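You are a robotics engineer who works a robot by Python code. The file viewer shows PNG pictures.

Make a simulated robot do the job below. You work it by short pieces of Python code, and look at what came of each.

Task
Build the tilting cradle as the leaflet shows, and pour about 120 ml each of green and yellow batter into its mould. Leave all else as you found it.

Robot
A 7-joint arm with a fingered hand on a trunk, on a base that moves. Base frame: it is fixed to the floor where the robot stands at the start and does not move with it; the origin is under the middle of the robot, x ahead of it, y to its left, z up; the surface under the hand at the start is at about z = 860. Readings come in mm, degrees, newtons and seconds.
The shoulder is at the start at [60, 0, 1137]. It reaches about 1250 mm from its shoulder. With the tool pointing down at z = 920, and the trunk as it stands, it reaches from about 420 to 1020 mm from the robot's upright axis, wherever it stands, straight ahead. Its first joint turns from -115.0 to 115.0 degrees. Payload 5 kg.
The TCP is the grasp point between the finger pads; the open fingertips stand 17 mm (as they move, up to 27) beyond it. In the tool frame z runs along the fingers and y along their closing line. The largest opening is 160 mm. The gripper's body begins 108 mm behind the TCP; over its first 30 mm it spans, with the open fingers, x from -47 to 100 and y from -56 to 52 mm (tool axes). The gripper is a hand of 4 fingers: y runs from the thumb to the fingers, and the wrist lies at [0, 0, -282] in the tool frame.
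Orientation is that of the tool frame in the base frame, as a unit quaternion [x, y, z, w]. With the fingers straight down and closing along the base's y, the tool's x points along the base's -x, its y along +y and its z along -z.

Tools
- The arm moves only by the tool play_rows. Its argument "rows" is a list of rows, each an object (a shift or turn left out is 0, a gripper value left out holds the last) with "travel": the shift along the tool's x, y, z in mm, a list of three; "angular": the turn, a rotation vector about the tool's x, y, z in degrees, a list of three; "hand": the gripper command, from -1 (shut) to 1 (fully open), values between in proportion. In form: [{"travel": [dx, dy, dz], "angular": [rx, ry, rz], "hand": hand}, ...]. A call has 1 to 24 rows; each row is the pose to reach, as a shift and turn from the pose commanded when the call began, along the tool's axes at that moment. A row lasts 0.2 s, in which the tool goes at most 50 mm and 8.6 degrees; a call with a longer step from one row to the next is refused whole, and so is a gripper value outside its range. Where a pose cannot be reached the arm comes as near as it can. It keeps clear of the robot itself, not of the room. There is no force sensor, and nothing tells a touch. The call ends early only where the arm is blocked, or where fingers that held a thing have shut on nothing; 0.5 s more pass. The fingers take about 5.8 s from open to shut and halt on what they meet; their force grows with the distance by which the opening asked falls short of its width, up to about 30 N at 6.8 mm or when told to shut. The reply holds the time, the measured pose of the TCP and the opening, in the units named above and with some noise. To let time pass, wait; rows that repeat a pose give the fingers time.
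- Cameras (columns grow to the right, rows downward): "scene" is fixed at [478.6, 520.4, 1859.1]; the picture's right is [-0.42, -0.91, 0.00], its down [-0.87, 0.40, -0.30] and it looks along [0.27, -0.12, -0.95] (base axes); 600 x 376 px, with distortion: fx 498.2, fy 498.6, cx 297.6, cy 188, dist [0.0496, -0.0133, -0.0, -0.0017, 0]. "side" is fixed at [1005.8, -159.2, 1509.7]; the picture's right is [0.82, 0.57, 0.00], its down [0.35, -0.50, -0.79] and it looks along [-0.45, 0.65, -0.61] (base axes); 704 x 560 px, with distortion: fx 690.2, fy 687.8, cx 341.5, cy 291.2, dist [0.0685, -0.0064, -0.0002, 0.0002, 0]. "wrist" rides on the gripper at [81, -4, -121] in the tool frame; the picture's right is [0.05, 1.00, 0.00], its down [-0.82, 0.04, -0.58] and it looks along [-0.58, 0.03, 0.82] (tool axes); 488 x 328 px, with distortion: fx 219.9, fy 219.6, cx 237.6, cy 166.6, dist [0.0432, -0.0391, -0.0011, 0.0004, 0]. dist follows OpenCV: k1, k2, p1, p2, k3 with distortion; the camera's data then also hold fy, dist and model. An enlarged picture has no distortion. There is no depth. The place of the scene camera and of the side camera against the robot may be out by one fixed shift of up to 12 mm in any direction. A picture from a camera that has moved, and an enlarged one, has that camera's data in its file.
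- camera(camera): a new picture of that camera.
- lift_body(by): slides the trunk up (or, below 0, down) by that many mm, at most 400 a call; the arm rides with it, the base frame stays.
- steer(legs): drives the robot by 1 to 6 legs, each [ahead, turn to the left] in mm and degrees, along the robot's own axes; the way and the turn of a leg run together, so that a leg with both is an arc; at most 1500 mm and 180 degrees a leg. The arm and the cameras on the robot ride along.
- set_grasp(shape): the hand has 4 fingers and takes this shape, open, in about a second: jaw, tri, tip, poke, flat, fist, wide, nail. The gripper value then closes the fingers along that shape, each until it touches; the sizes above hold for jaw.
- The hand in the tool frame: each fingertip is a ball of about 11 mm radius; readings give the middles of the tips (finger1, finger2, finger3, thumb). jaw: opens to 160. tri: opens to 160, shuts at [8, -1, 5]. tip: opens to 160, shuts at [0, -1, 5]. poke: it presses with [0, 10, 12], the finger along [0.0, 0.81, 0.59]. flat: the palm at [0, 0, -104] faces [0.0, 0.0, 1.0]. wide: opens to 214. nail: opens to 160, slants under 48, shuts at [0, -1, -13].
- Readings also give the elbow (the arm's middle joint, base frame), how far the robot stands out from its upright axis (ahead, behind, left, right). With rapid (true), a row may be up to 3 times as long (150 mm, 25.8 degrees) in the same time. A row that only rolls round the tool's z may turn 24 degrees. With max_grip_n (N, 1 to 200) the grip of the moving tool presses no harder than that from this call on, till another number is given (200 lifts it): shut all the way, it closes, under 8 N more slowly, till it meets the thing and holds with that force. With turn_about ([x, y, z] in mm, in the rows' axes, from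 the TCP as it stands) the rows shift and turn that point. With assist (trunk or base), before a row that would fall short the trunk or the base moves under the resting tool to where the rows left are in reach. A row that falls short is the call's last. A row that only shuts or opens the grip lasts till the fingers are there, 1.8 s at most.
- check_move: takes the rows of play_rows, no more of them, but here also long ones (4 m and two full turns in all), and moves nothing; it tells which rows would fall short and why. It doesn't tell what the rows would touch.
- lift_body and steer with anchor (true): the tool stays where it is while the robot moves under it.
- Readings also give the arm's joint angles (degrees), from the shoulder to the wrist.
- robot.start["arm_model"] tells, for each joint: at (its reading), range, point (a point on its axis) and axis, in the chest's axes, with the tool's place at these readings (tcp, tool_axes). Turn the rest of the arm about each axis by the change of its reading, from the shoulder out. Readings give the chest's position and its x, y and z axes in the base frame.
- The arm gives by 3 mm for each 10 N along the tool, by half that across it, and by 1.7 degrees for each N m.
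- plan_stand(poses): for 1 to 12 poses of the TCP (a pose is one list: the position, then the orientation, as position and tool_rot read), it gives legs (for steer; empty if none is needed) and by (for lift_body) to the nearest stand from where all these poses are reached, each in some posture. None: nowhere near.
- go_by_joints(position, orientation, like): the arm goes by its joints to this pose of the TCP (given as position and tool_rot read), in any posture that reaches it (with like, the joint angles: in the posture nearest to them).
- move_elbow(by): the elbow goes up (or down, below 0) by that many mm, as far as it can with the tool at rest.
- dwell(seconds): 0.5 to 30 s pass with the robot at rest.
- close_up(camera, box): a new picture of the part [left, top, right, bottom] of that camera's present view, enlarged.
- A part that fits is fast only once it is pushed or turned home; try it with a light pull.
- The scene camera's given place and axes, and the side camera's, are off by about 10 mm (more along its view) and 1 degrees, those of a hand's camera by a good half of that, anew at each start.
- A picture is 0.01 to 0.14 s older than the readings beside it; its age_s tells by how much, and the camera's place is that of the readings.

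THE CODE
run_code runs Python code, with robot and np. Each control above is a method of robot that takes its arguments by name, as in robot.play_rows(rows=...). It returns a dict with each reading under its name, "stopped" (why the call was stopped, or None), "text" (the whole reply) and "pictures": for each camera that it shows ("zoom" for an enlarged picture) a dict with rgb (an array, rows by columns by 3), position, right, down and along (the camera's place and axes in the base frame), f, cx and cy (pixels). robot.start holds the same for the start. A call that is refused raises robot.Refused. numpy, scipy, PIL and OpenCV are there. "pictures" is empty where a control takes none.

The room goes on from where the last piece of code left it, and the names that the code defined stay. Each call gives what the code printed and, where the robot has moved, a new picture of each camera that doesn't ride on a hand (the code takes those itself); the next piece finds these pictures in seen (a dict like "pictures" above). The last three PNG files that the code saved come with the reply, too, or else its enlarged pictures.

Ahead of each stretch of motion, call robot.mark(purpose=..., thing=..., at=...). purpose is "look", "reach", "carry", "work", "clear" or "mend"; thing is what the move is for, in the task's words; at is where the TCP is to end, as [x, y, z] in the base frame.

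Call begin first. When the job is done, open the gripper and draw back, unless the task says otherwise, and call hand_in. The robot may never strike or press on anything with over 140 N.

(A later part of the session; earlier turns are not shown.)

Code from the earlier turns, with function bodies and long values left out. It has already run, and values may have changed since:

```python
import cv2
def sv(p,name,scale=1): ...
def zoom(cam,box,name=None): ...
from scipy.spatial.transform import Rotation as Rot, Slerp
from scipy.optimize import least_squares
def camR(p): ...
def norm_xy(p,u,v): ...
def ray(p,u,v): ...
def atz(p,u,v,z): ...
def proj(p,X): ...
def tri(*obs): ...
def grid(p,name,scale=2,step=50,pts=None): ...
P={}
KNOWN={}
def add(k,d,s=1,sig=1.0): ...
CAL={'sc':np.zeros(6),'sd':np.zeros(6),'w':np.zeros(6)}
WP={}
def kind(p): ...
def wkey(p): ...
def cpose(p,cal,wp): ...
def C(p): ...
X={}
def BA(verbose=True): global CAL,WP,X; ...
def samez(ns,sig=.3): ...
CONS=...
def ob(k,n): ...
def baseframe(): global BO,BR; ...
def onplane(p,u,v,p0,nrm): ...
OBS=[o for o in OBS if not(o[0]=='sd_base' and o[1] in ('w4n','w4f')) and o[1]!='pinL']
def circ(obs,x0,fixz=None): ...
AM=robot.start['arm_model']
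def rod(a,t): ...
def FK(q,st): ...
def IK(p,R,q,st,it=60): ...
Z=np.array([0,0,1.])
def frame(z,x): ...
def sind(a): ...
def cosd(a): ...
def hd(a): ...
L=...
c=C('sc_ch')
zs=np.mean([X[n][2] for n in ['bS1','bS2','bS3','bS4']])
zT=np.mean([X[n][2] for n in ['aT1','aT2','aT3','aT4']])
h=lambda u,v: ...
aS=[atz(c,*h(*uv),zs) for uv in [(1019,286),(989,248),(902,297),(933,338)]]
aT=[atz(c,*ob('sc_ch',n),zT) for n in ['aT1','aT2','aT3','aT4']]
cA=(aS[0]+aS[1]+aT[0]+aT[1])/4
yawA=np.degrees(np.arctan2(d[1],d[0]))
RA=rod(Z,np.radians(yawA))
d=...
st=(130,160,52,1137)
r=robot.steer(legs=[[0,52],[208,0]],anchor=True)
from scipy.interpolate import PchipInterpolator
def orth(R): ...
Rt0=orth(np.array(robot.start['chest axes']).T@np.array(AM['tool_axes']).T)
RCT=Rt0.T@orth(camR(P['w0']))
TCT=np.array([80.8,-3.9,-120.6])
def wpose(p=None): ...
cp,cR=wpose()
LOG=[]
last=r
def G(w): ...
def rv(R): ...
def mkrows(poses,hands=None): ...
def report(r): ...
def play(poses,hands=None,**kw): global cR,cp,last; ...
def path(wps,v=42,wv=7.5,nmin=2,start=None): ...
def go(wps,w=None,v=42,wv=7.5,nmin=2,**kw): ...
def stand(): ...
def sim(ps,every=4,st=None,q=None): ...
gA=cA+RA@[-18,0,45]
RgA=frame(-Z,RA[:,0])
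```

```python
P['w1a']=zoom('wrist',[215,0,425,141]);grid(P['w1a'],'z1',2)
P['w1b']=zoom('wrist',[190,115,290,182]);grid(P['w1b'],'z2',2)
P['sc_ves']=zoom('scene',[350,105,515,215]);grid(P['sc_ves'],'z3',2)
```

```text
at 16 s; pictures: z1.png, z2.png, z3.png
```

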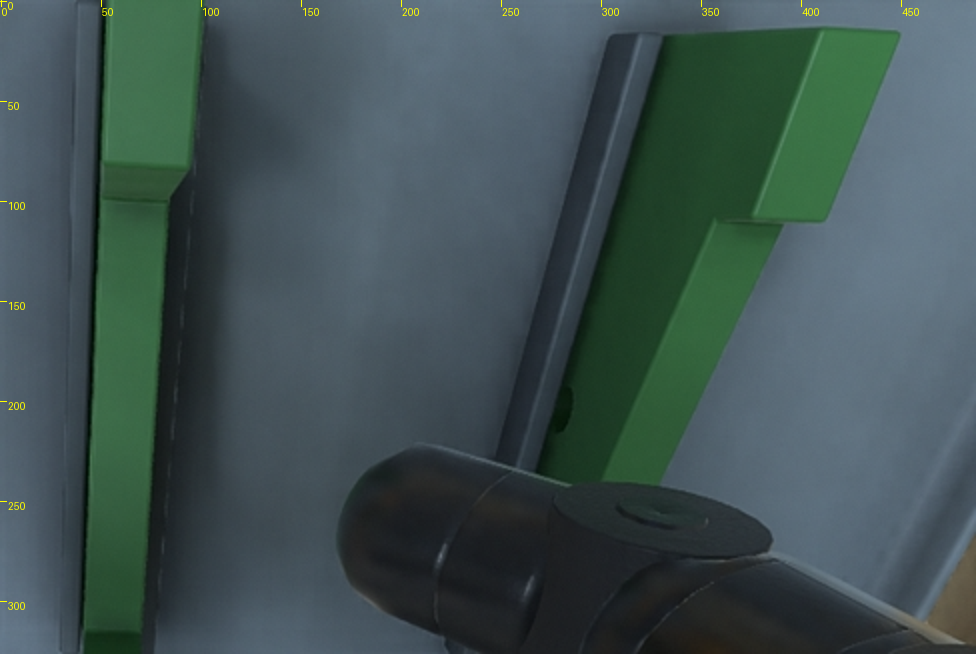

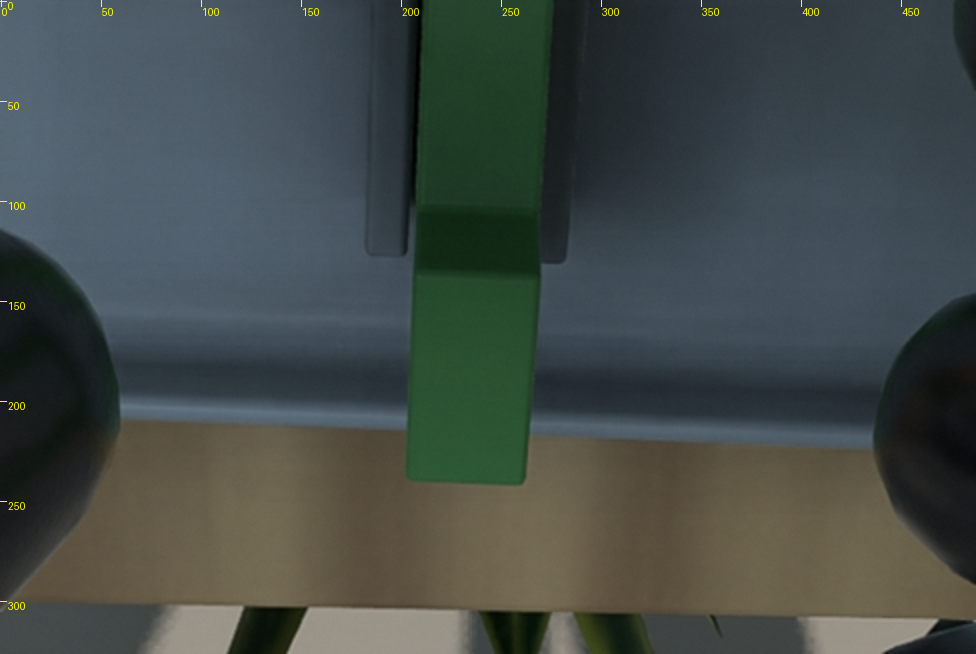

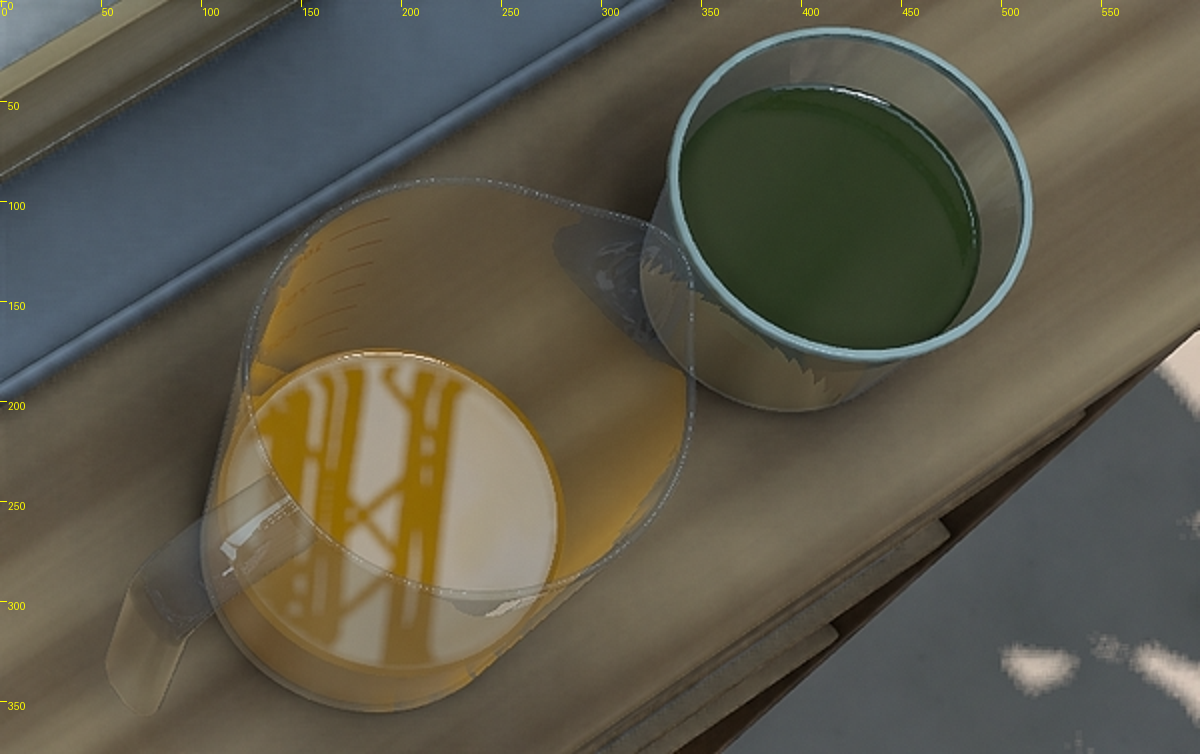

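```python
add('w1a',{'aT4':(102,161),'aT3':(190,166),'aV':(102,198),'bS1':(823,27),'bS2':(901,31),'bS3':(826,222),'bS4':(751,218),'bW':(716,221)},2)
add('w1b',{'aS1':(406,482),'aS2':(525,486),'aS3':(541,275),'aS4':(413,271)},2)
add('sc_ch',{'aS1':(1019,286),'aS2':(989,248),'aS3':(902,297),'aS4':(933,338)},2)
OBS=[o for o in OBS if o[1] not in('aH','bH') and not(o[0]=='w_fing' and o[1][0]=='f')]
SIL=[]
def sil(k,s,c,rad,pts):
    for u,v in pts:
        x=norm_xy(P[k],(u+.5)/s-.5,(v+.5)/s-.5);d=np.r_[x,1];SIL.append((d/np.linalg.norm(d),np.array(c,float),rad))
sil('w1a',2,[30,35.2,6.1],11,[(336,540),(362,475),(352,585)])
sil('w1b',2,[0,35.2,6.1],11,[(874,435),(915,330),(915,540)])
sil('w1b',2,[0,-37.6,4],13,[(120,405),(75,285),(85,510)])
sil('w1',2,[-30,35.2,6.1],11,[(547,387),(560,366)])
sil('w_fing',2,[30,90.2,6.4],11,[(342,228),(385,165)])
sil('w_fing',2,[0,90.2,6.4],11,[(261,415),(290,366)])
sil('w_fing',2,[-30,90.2,6.4],11,[(196,560),(220,518)])
def silres(c):
    o=TCT+RCT@c[:3];R=RCT@Rot.from_rotvec(np.radians(c[3:])).as_matrix()
    return np.array([np.linalg.norm(np.cross(x-o,R@d))-rad for d,x,rad in SIL])
print(silres(CAL['w']))
def reanchor():
    global cp,cR,LOG,NOM
    def f(x):
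        Rx=Rot.from_rotvec(np.radians(x[3:])).as_matrix();o=[x/[1,1,1,.2,.2,.2]]
        for p,R,a,Ra,b,Rb in LOG:
            q=Rx@(p-cp)+cp+x[:3];o+=[(q-(a+b)/2)/.6,(rv(Rx@R@Ra.T)+rv(Rx@R@Rb.T))/2/.12]
        return np.concatenate(o)
    x=least_squares(f,np.zeros(6),loss='soft_l1').x;Rx=Rot.from_rotvec(np.radians(x[3:])).as_matrix()
    LOG=[(Rx@(p-cp)+cp+x[:3],Rx@R,a,Ra,b,Rb) for p,R,a,Ra,b,Rb in LOG];cp=cp+x[:3];cR=Rx@cR
    NOM={}
    for p,R,a,Ra,b,Rb in LOG:
        t=.4*p+.3*a+.3*b;Rm=orth(.4*R+.3*Ra+.3*Rb);NOM[tuple(np.round(b+Rb@TCT,1))]=(t+Rm@TCT,Rm@RCT)
    print('anchor',x)
def cpose(p,cal,wp):
    if '_k' not in p: p['_k']=kind(p);p['_w']=wkey(p);p['_R']=orth(camR(p))
    k=p['_k'];c=cal[k];o,R=p['position'],p['_R']
    if k=='w':
        c=c+wp.get(p['_w'],0);o,R=NOM.get(p['_w'],(o,R))
    return o+R@c[:3],R@cv2.Rodrigues(np.radians(c[3:]))[0]
def BA(verbose=False):
    global CAL,WP,X
    reanchor();cnt={}
    for k,n,*_ in OBS: cnt.setdefault(n,set()).add(wkey(P[k]))
    names=[n for n in cnt if len(cnt[n])>1 or n in KNOWN]
    obs=[o for o in OBS if o[1] in names]
    wk=sorted({wkey(P[o[0]]) for o in obs if kind(P[o[0]])=='w'})
    x0=[X[n] if n in X else KNOWN[n][0] if n in KNOWN else tri(*[(C(k),u,v) for k,m,u,v,s in obs if m==n])[0] for n in names]
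    nx=np.array([norm_xy(P[k],u,v) for k,n,u,v,s in obs]);wt=np.array([P[k]['f']/s for k,n,u,v,s in obs]);idx=np.array([names.index(o[1]) for o in obs])
    keys=sorted({o[0] for o in obs});ki=np.array([keys.index(o[0]) for o in obs])
    def un(x): return {'sc':x[:6],'sd':x[6:12],'w':x[12:18]},{k:x[18+6*i:24+6*i] for i,k in enumerate(wk)},x[18+6*len(wk):].reshape(-1,3)
    def f(x):
        cal,wp,Xs=un(x);ps=[cpose(P[k],cal,wp) for k in keys]
        O=np.array([p[0] for p in ps])[ki];RR=np.array([p[1] for p in ps])[ki]
        c=np.einsum('ni,nij->nj',Xs[idx]-O,RR)
        r=[((c[:,:2]/c[:,2:]-nx)*wt[:,None]).ravel(),cal['sc']/[8,8,12,.7,.7,.7],cal['sd']/[8,8,12,.7,.7,.7],cal['w']/[3,3,5,.4,.4,.4],silres(cal['w'])/1.2]
        r+=[v/[.5,.5,.5,.1,.1,.1] for v in wp.values()]
        D=dict(zip(names,Xs))
        r+=[(D[n]-KNOWN[n][0])/KNOWN[n][1] for n in KNOWN if n in D]
        r+=[np.atleast_1d(c(D)) for c in CONS]
        return np.concatenate(r)
    s=least_squares(f,np.concatenate([CAL['sc'],CAL['sd'],CAL['w']]+[WP.get(k,np.zeros(6)) for k in wk]+[np.ravel(x0)]),loss='soft_l1',f_scale=2,x_scale='jac',max_nfev=40)
    CAL,WP,Xs=un(s.x);X=dict(zip(names,Xs));res=s.fun[:2*len(obs)].reshape(-1,2)
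    print('rms',round(res.std(),2),CAL);print(np.array(list(WP.values())))
    for o,r in zip(obs,res):
        if np.abs(r).max()>2.5: print('  out',o[:2],r)
CONS+=[samez(['aS1','aS2','aS3','aS4','bS1','bS2','bS3','bS4']),samez(['aT1','aT2','aT3','aT4'])]
BA();baseframe();print(silres(CAL['w']))
for n in ['aS1','aS2','aT1','aT2','bS1','bS2','mNLb','mNL','pinR']: print(n,X[n])
```

```text
[-1.19 -1.02 -1.1  -1.02 -1.37 -0.33 -0.6  -0.99 -0.44 -1.05 -2.21 -1.37 -1.19 -1.27 -1.59 -1.04 -1.54]
anchor [-0.54 -0.22  0.91 -0.07  0.02 -0.19]
rms 0.3 {'sc': array([0.28, 7.07, 7.68, 0.61, 0.25, 1.32]), 'sd': array([ 0.53,  3.92, 11.28, -0.1 , -0.44, -0.24]), 'w': array([-2.64, -0.55,  9.01,  0.21, -0.1 ,  0.09])}
[[ 0.05  0.13 -0.12 -0.04 -0.02 -0.  ]
 [-0.02 -0.04  0.08  0.04  0.02  0.01]]
base [697.74 593.79 905.99] 7.684636266052093
[-0.31 -0.25 -0.58 -0.27 -0.34 -0.33 -0.57 -0.59 -0.84 -0.4  -0.98  0.15 -0.01  0.12 -0.13  0.22  0.05]
aS1 [917.38 -73.87 924.97]
aS2 [929.01 -72.69 924.87]
aT1 [902.91  54.95 945.61]
aT2 [914.55  56.3  945.66]
bS1 [1002.71   65.68  924.92]
bS2 [1013.85   66.96  924.93]
mNLb [820.85 331.3  866.19]
mNL [821.04 331.38 934.6 ]
pinR [1015.11  192.39  928.27]
at 16 s; pictures: none, as the robot has not moved
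```

```python
cA=np.mean([X[n] for n in ['aS1','aS2','aT1','aT2']],0);cA[2]=866.0
d=X['aT1']+X['aT2']-X['aS1']-X['aS2'];yawA=np.degrees(np.arctan2(d[1],d[0]));RA=rod(Z,np.radians(yawA));print(cA,yawA)
gA=cA+RA@[-18,0,45];RgA=frame(-Z,RA[:,0])
robot.mark(purpose='reach',thing='first green cheek',at=gA.tolist())
ps=path([(gA,RgA)],v=20);n=len(ps)
play(ps+[ps[-1]],[G(30)]*n+[-1],max_grip_n=15)
P['w2']=robot.camera(camera='wrist')['pictures']['wrist'];grid(P['w2'],'z1',2,pts=proj(C('w2'),[X[n] for n in ['aS1','aS2','aS3','aS4','aT3','aT4','aV']]))
```

```text
[915.96  -8.82 866.  ] 96.40361022256883
t 18.9 stop None cmd [917.97 -26.71 911.  ] read-cmd [-0.07 -2.29 -2.6 ] [-0.15 -0.17 -0.24] cam-cmd [ 0.46 -1.64 -1.06] [-0.08 -0.12 -0.09]
  w 9.0 tips [[30.4, 15.0, 5.4], [-0.3, 15.0, 5.5], [-29.8, 15.6, 6.2], [-0.5, -14.8, 3.3]] q [54.6, 49.2, -21.9, 81.3, 20.5, 53.4, -37.5] chest z 1137.2
at 19 s; pictures: scene, side, z1.png
```

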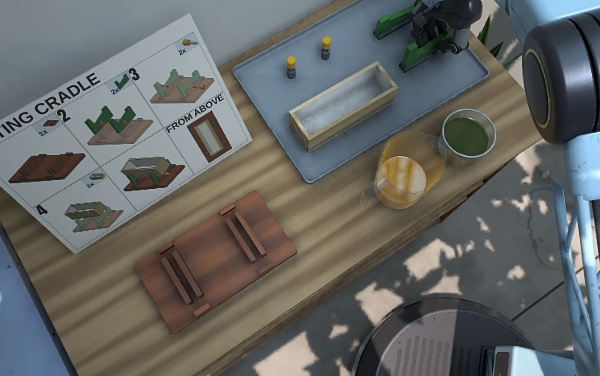

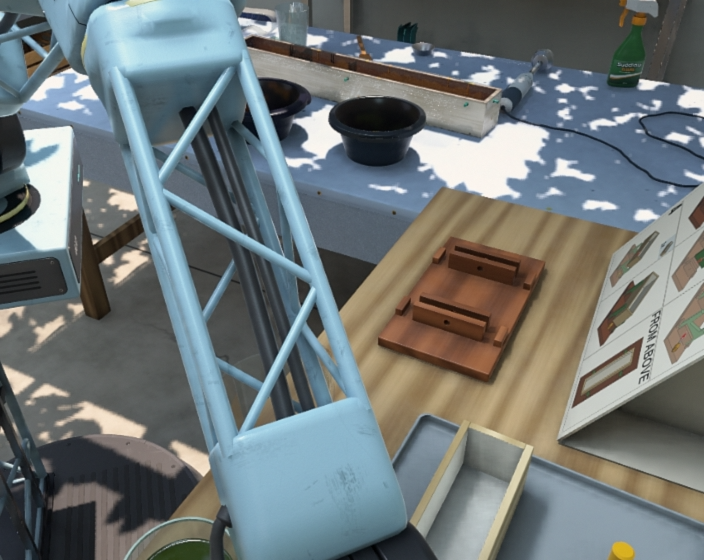

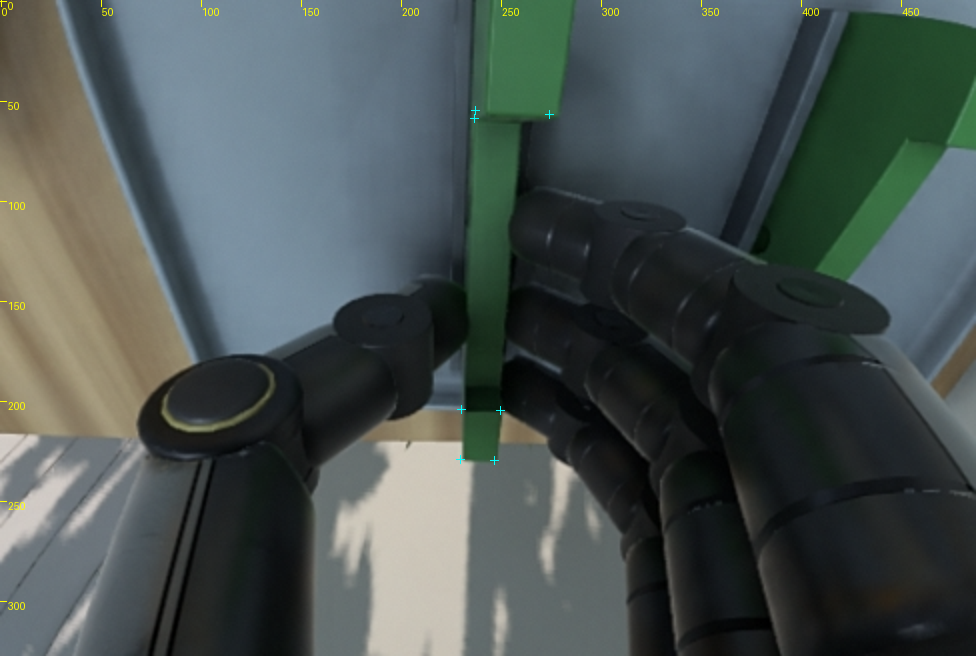

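```python
P['w2a']=zoom('wrist',[340,0,488,150])
print('leaflet',tri((C('sc0'),253,141),(C('sd0'),558,440)))
ex,ey=BR[:,0],BR[:,1]
def Bp(x,y,z): return BO+BR@np.array([x,y,z-27.5])
RpA=frame(-Z,-ex);pA=Bp(19,70.2,44+28+14)
robot.mark(purpose='carry',thing='first green cheek',at=Bp(19,70.2,45).tolist())
go([(gA+[0,0,30],RgA),(gA+[-8,25,115],RgA),([800,390,1035],rod(Z,np.radians(60))@RgA),(pA+[8,-25,22],RpA),(pA,RpA)],v=45)
P['w3']=robot.camera(camera='wrist')['pictures']['wrist'];grid(P['w3'],'z1',2,pts=proj(C('w3'),[X[n] for n in ['w1n','w1f','w4n','w4f','t5n','t5f','t7n','t7f','nearL','farL']]))
P['sd3']=zoom('side',[415,160,575,300]);grid(P['sd3'],'z2',2)
```

```text
leaflet (array([899.58, 425.38, 864.69]), [1.5, 1.5])
t 23.6 stop None cmd [707.18 665.9  964.49] read-cmd [-1.48 -1.2  -0.39] [ 0.01 -0.11 -0.  ] cam-cmd [-1.19 -1.55 -1.53] [ 0.14 -0.01 -0.02]
  w 9.0 tips [[30.4, 15.0, 5.4], [-0.3, 15.0, 5.5], [-29.8, 15.6, 6.2], [-0.5, -14.8, 3.3]] q [10.6, 36.0, 0.6, 95.2, -0.4, 48.7, -56.8] chest z 1137.5
at 24 s; pictures: scene, side, z1.png, z2.png
```

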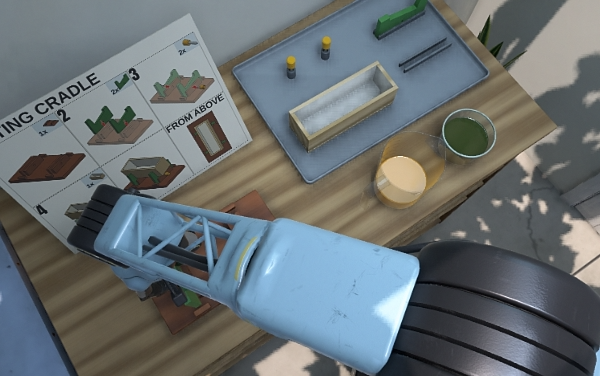

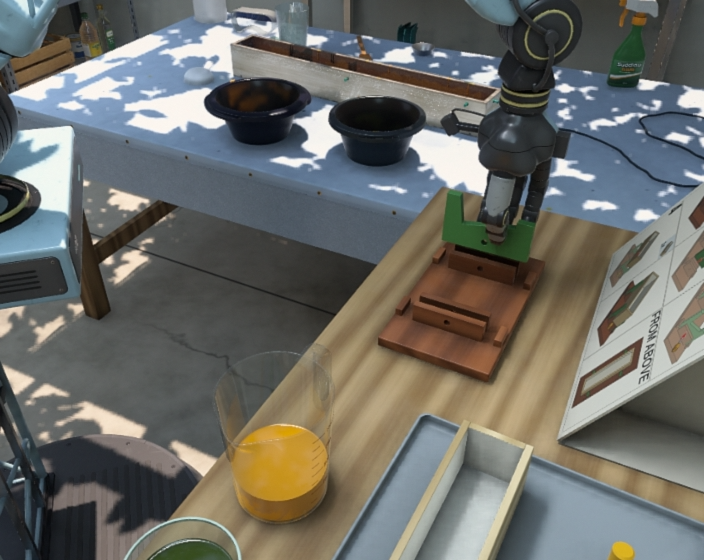

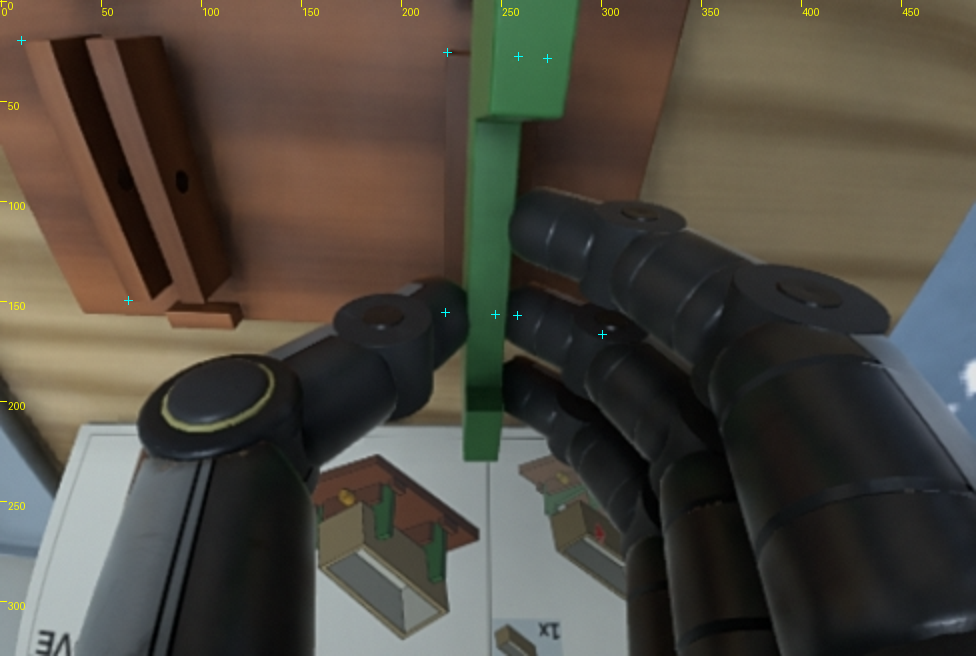

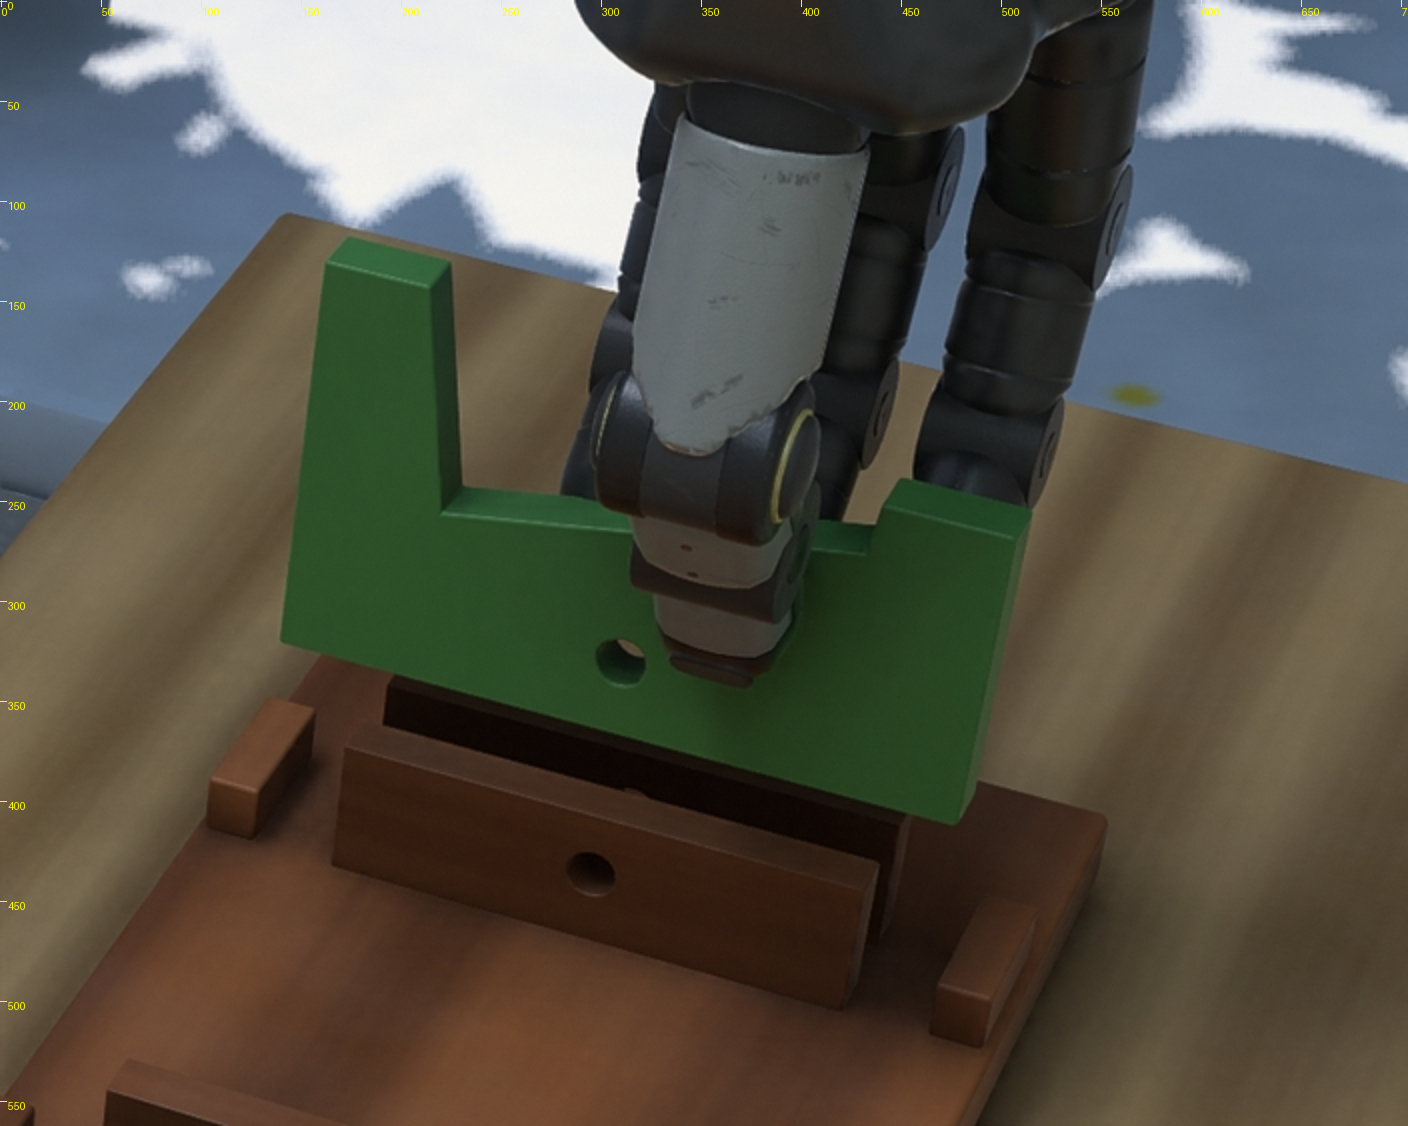

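```python
P['w3a']=zoom('wrist',[0,5,160,175]);grid(P['w3a'],'z1',3)
P['w3b']=zoom('wrist',[190,5,310,86]);grid(P['w3b'],'z2',2)
P['w3c']=zoom('wrist',[180,160,300,241]);grid(P['w3c'],'z3',2)
```

```text
at 24 s; pictures: z1.png, z2.png, z3.png
```

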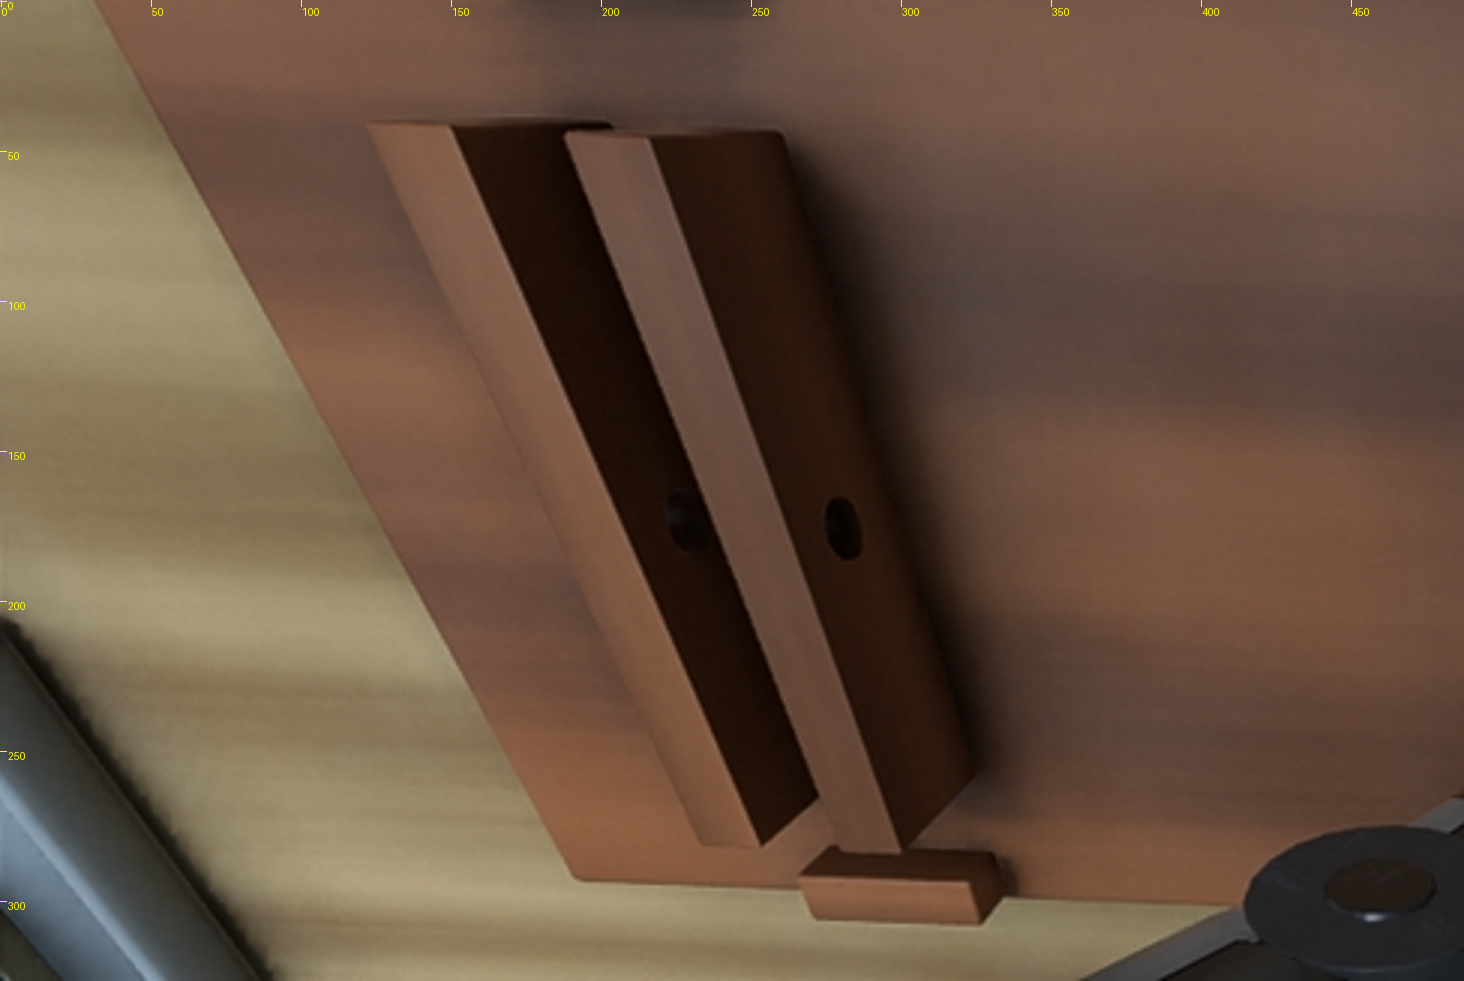

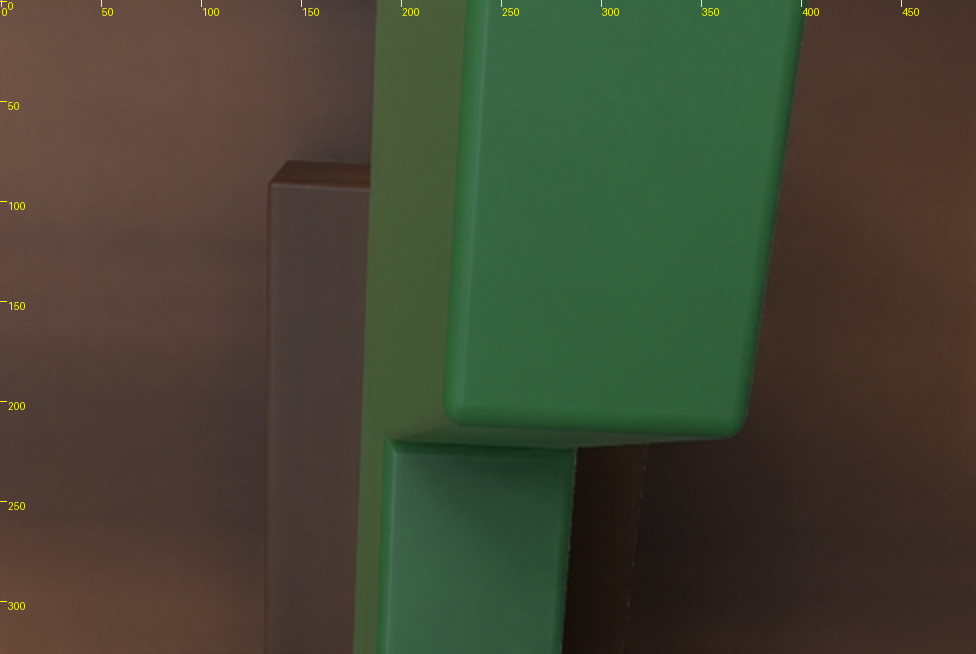

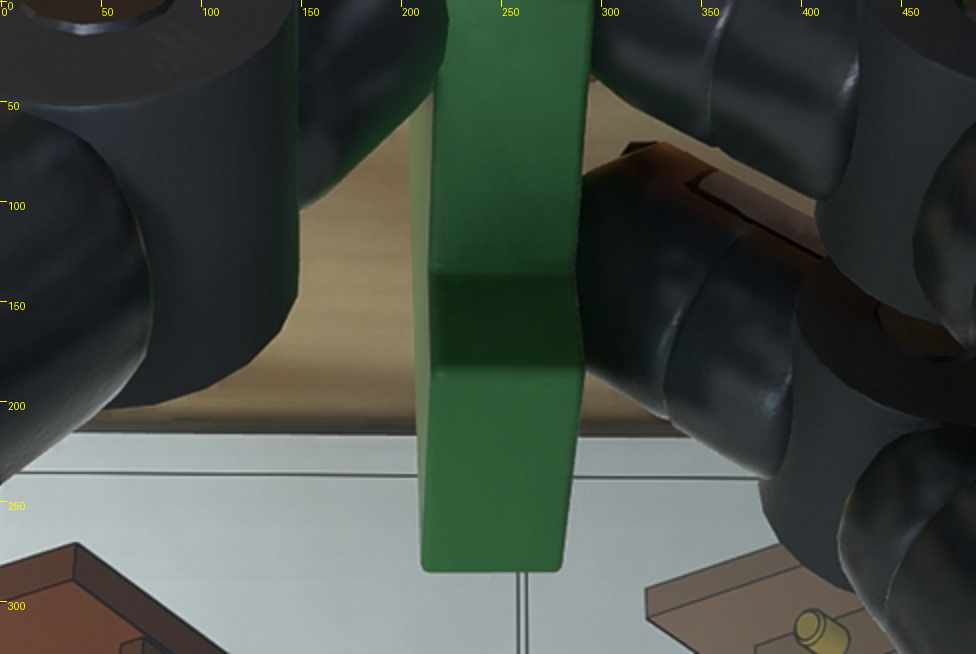

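```python
P['sc3']=zoom('scene',[130,262,235,340]);grid(P['sc3'],'z1',2)
grid(P['w2a'],'z2',2)
```

```text
at 24 s; pictures: z1.png, z2.png
```

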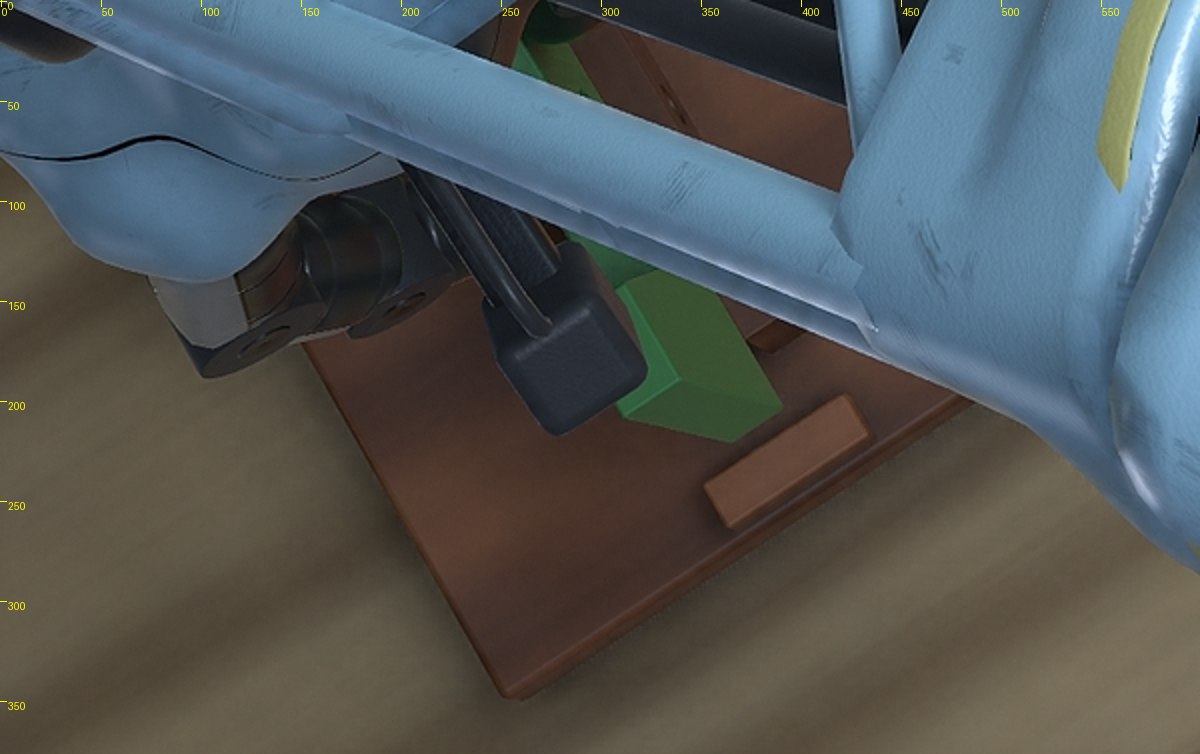

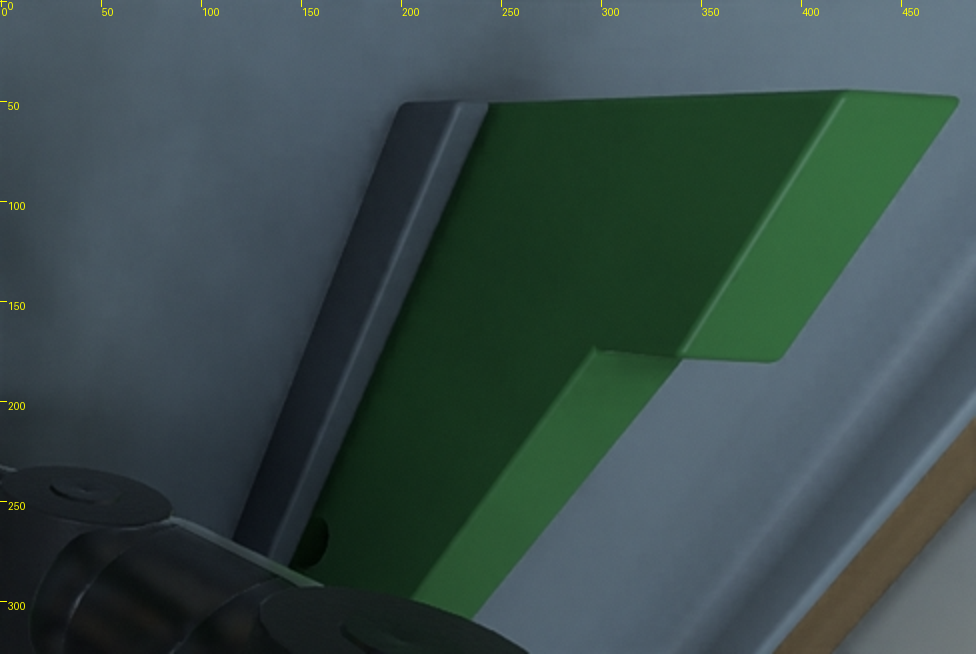

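```python
add('w2a',{'bS1':(846,89),'bS2':(962,96),'bS3':(780,364),'bS4':(680,358),'bW':(594,348)},2,1.5)
add('w3a',{'w1n':(367,123),'t2n':(450,126),'t3n':(564,133),'t4n':(649,138),'w1f':(702,845),'t2f':(760,847),'t4f':(900,853),'s1f_a':(799,875),'s1f_b':(970,881)},3)
add('w3b',{'t5n':(267,183)},2)
BA();baseframe()
CM={'T1':(65,6,79.8),'T2':(65,-6,79.8),'T3':(45.2,-6,79.8),'T4':(45.2,6,79.8),'V':(37.4,6,35.5),'V2':(37.4,-6,35.5),'S1':(-65,6,59),'S2':(-65,-6,59),'S3':(-41.6,-6,59),'S4':(-41.6,6,59),'B1':(65,6,0),'B2':(65,-6,0),'B3':(-65,-6,0),'B4':(-65,6,0),'H':(0,6,14.4),'H2':(0,-6,14.4)}
def rigid(M,obs,p0,R0):
    cs={k:C(k) for k,s,d in obs}
    def f(x):
        R=Rot.from_rotvec(np.radians(x[3:])).as_matrix()@R0;o=[]
        for k,s,d in obs:
            W=np.array([M[n] for n in d])@R.T+p0+x[:3]
            dist=np.linalg.norm(W-cs[k]['position'],axis=1)[:,None]
            o.append(((proj(cs[k],W)-((np.array(list(d.values()))+.5)/s-.5))*dist/cs[k]['f']).ravel())
        return np.concatenate(o)
    s=least_squares(f,np.zeros(6));print('res mm',s.fun)
    return p0+s.x[:3],Rot.from_rotvec(np.radians(s.x[3:])).as_matrix()@R0
ex,ey=BR[:,0],BR[:,1];RC=frame(Z,-ex)
pc,Rc=rigid(CM,[('sd3',2,{'T1':(325,262),'T2':(347,235),'T3':(452,260),'T4':(431,287),'V':(441,513),'V2':(462,486),'S1':(1015,539),'S2':(1033,510),'S3':(899,477),'S4':(882,505),'B1':(279,642),'B4':(959,827),'H':(621,662)}),
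('w3b',2,{'T4':(441,421),'T3':(748,434),'V':(385,440),'V2':(578,449)}),('w3c',2,{'S1':(421,573),'S2':(563,573),'S3':(585,367),'S4':(430,366)}),('sc3',2,{'T1':(680,379),'T2':(622,419),'B1':(784,407),'B2':(731,444)})],Bp(0,70,42),RC)
print((pc-Bp(0,0,0))@BR,rv(Rc@RC.T)@BR)
for n in ['t2n','t3n','t2f','t3f','t5n','t7n','t6f','t7f','s2n_a','s2n_b','s2f_a','s1n_a','s1f_a','s1f_b','b1n']: print(n,(X[n]-Bp(0,0,0))@BR)
print('tcp in cheek',(cp-pc)@Rc)
```

```text
anchor [-0.38 -1.07 -0.82 -0.01 -0.06  0.01]
rms 0.32 {'sc': array([-0.46,  6.52,  8.13,  0.61,  0.29,  1.43]), 'sd': array([-0.29,  3.89, 10.98, -0.12, -0.36, -0.15]), 'w': array([-2.41, -0.45,  9.04,  0.23, -0.19,  0.16])}
[[ 0.08  0.15  0.04 -0.04  0.    0.01]
 [ 0.08 -0.07 -0.18 -0.   -0.01 -0.01]
 [ 0.04  0.18 -0.   -0.01  0.    0.02]
 [-0.14 -0.1   0.11  0.04  0.    0.  ]]
base [698.72 593.73 905.72] 7.569042733933765
res mm [-0.12 -0.22  0.11 -0.15 -0.12 -0.18 -0.38 -0.17  0.01  0.01  0.18 -0.25  0.59  0.06  0.57 -0.15  1.09 -0.03  0.74  0.25  0.07 -0.07  0.12 -0.41  0.24  0.38
  0.02 -0.42 -0.16 -0.37 -0.21 -0.59 -0.21 -0.61 -0.23 -0.57 -0.28 -0.65 -0.12  0.04 -0.13  0.1   0.11  0.21 -0.21  0.14  0.08 -0.1  -0.23 -0.23]
[-2.21 67.76 40.79] [-2.75 -0.17 -0.08]
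t2n [-49.7  -76.65  27.56]
t3n [-49.75 -63.46  27.53]
t2f [ 49.68 -76.65  27.54]
t3f [ 49.67 -63.48  27.45]
t5n [-49.63  53.63  27.59]
t7n [-49.74  76.56  27.4 ]
t6f [49.62 63.33 27.68]
t7f [49.73 76.76 27.27]
s2n_a [-66.1   54.03  11.79]
s2n_b [-66.22  85.78  11.18]
s2f_a [66.1  53.61 11.91]
s1n_a [-66.04 -85.5   11.4 ]
s1f_a [ 65.9  -85.61  11.27]
s1f_b [ 65.98 -54.09  10.95]
b1n [-49.72 -86.27   0.11]
tcp in cheek [-19.72   0.47  44.63]
at 24 s; pictures: none, as the robot has not moved
```

```python
def holder(pc,Rc):
    a=(cp-pc)@Rc;B=Rc.T@cR
    return lambda p,R:(p+R@a,R@B)
pc=pc-ex*.2
H=holder(pc,Rc)
robot.mark(purpose='carry',thing='first green cheek',at=H(Bp(0,70,0),RC)[0].tolist())
play([H(Bp(0,70,z),RC) for z in [37,33,30,27,23,19,15]])
P['sd4']=zoom('side',[415,180,575,310]);grid(P['sd4'],'z2',2,pts=proj(C('sd4'),np.array(list(CM.values()))@RC.T+Bp(0,70,15)))
P['w4']=robot.camera(camera='wrist')['pictures']['wrist'];grid(P['w4'],'z1',2,pts=proj(C('w4'),np.array(list(CM.values()))@RC.T+Bp(0,70,15)))
```

```text
t 25.3 stop None cmd [709.3  665.28 937.85] read-cmd [1.2  0.62 0.35] [-0.09  0.05 -0.21] cam-cmd [-0.71 -0.54  0.28] [-0.02  0.03 -0.05]
  w 9.0 tips [[30.4, 15.0, 5.4], [-0.3, 15.0, 5.5], [-29.8, 15.6, 6.2], [-0.5, -14.8, 3.3]] q [12.8, 37.4, 2.1, 96.4, 1.4, 44.9, -59.1] chest z 1137.5
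at 25 s; pictures: scene, side, z2.png, z1.png
```

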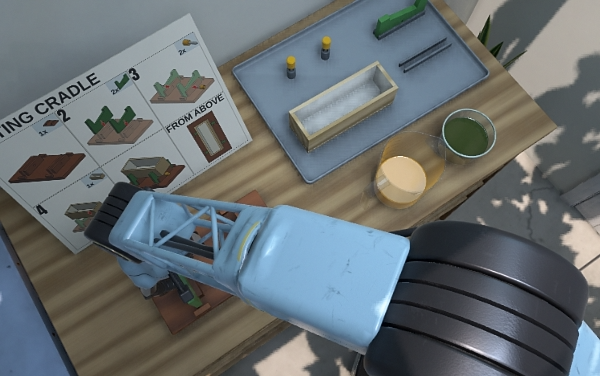

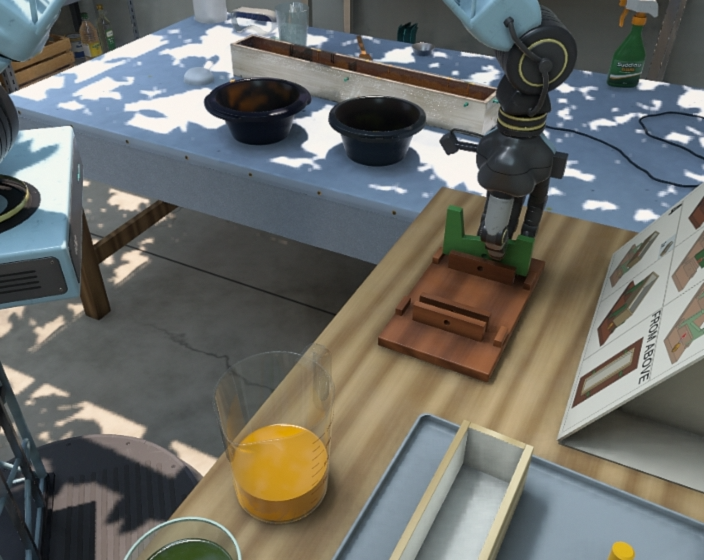

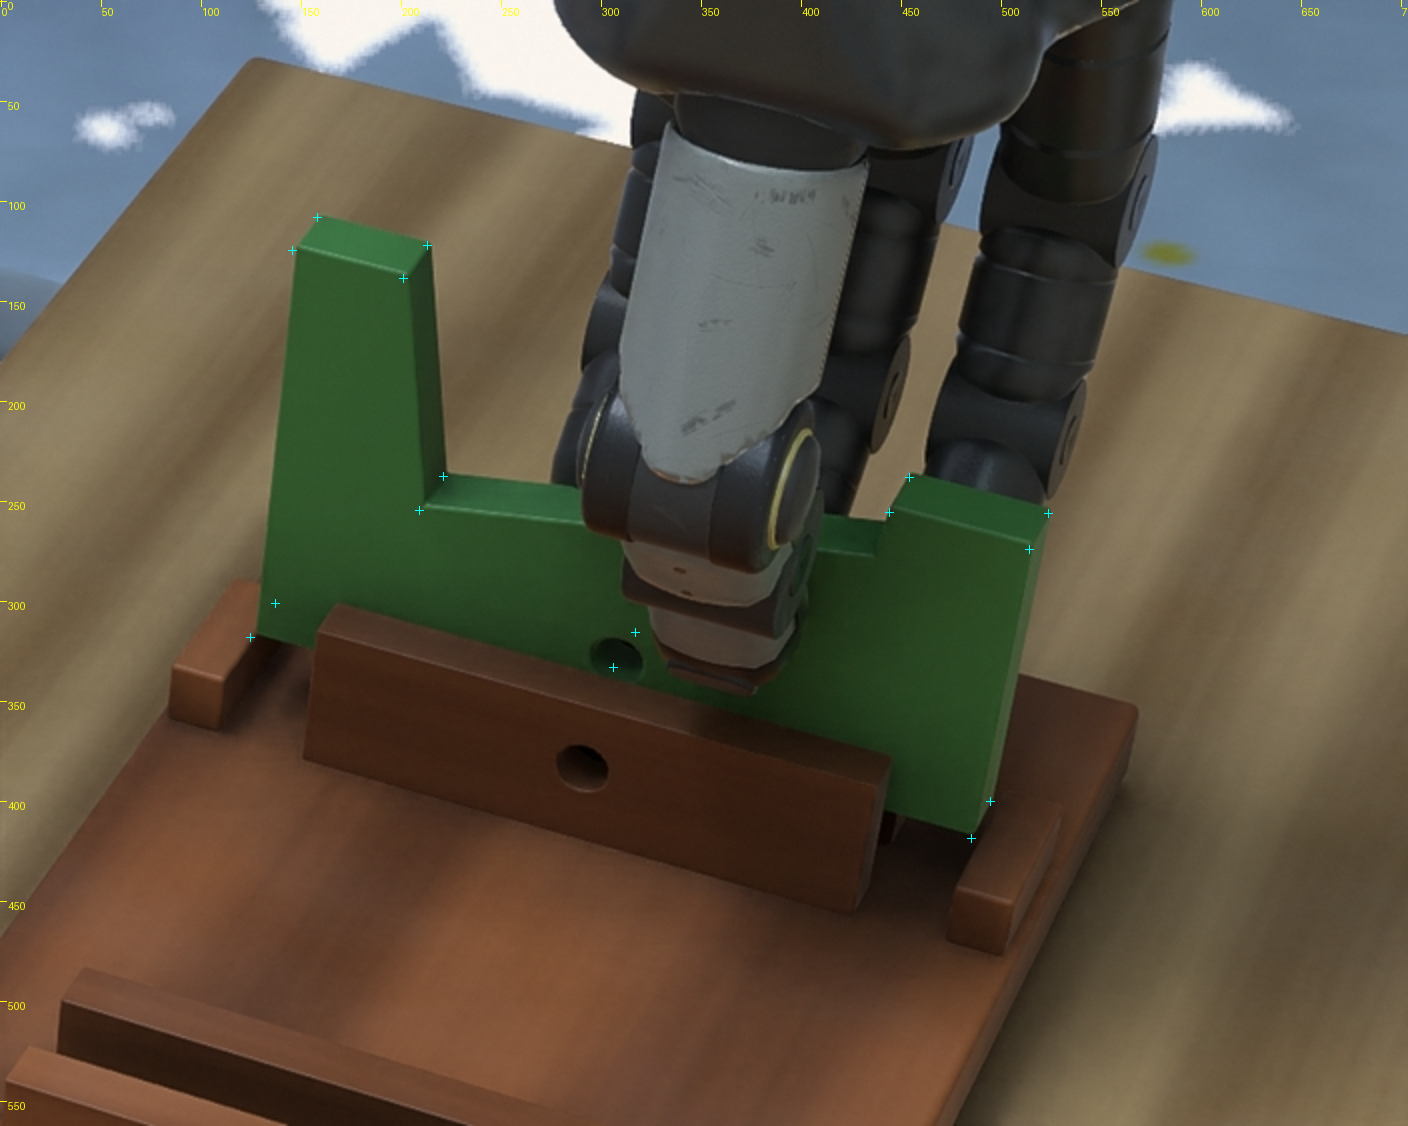

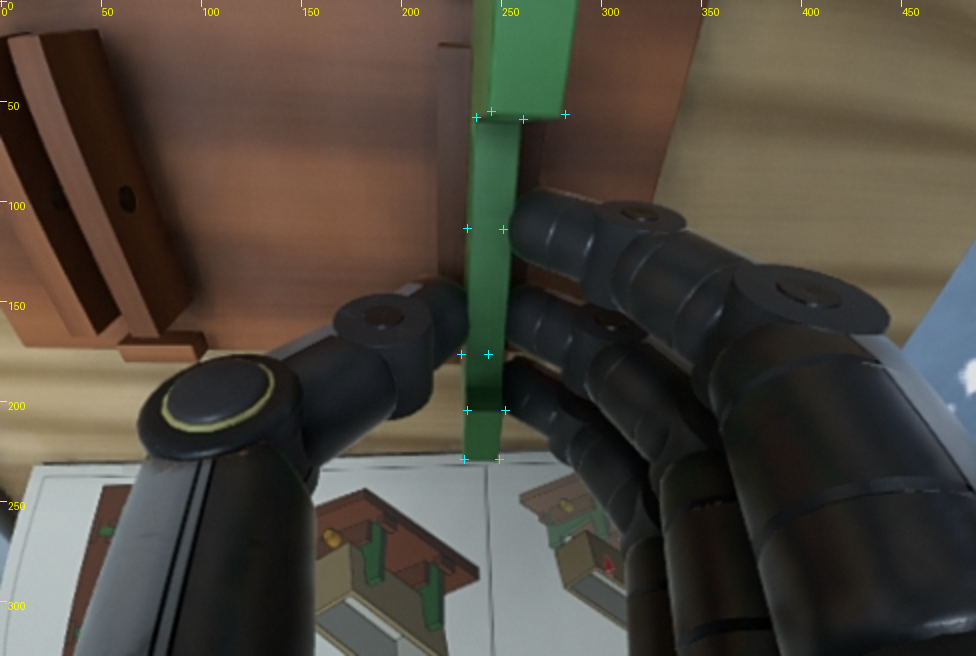

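```python
robot.mark(purpose='work',thing='first green cheek',at=H(Bp(0,70,-1.5),RC)[0].tolist())
play([H(Bp(-.15,70,z),RC) for z in [11,7,3,0,-1.5]])
P['sd5']=zoom('side',[415,180,575,310]);grid(P['sd5'],'z2',2,pts=proj(C('sd5'),np.array(list(CM.values()))@RC.T+Bp(0,70,0)))
```

```text
t 26.4 stop None cmd [709.15 665.26 921.35] read-cmd [-0.95 -0.16  1.95] [ 0.04 -0.06 -0.21] cam-cmd [-0.24  0.51  2.56] [ 0.06 -0.09 -0.  ]
  w 9.1 tips [[30.4, 15.0, 5.4], [-0.3, 15.0, 5.5], [-29.8, 15.6, 6.2], [-0.5, -14.8, 3.3]] q [12.9, 38.5, 2.3, 96.8, 1.5, 43.3, -59.2] chest z 1137.1
at 26 s; pictures: scene, side, z2.png
```

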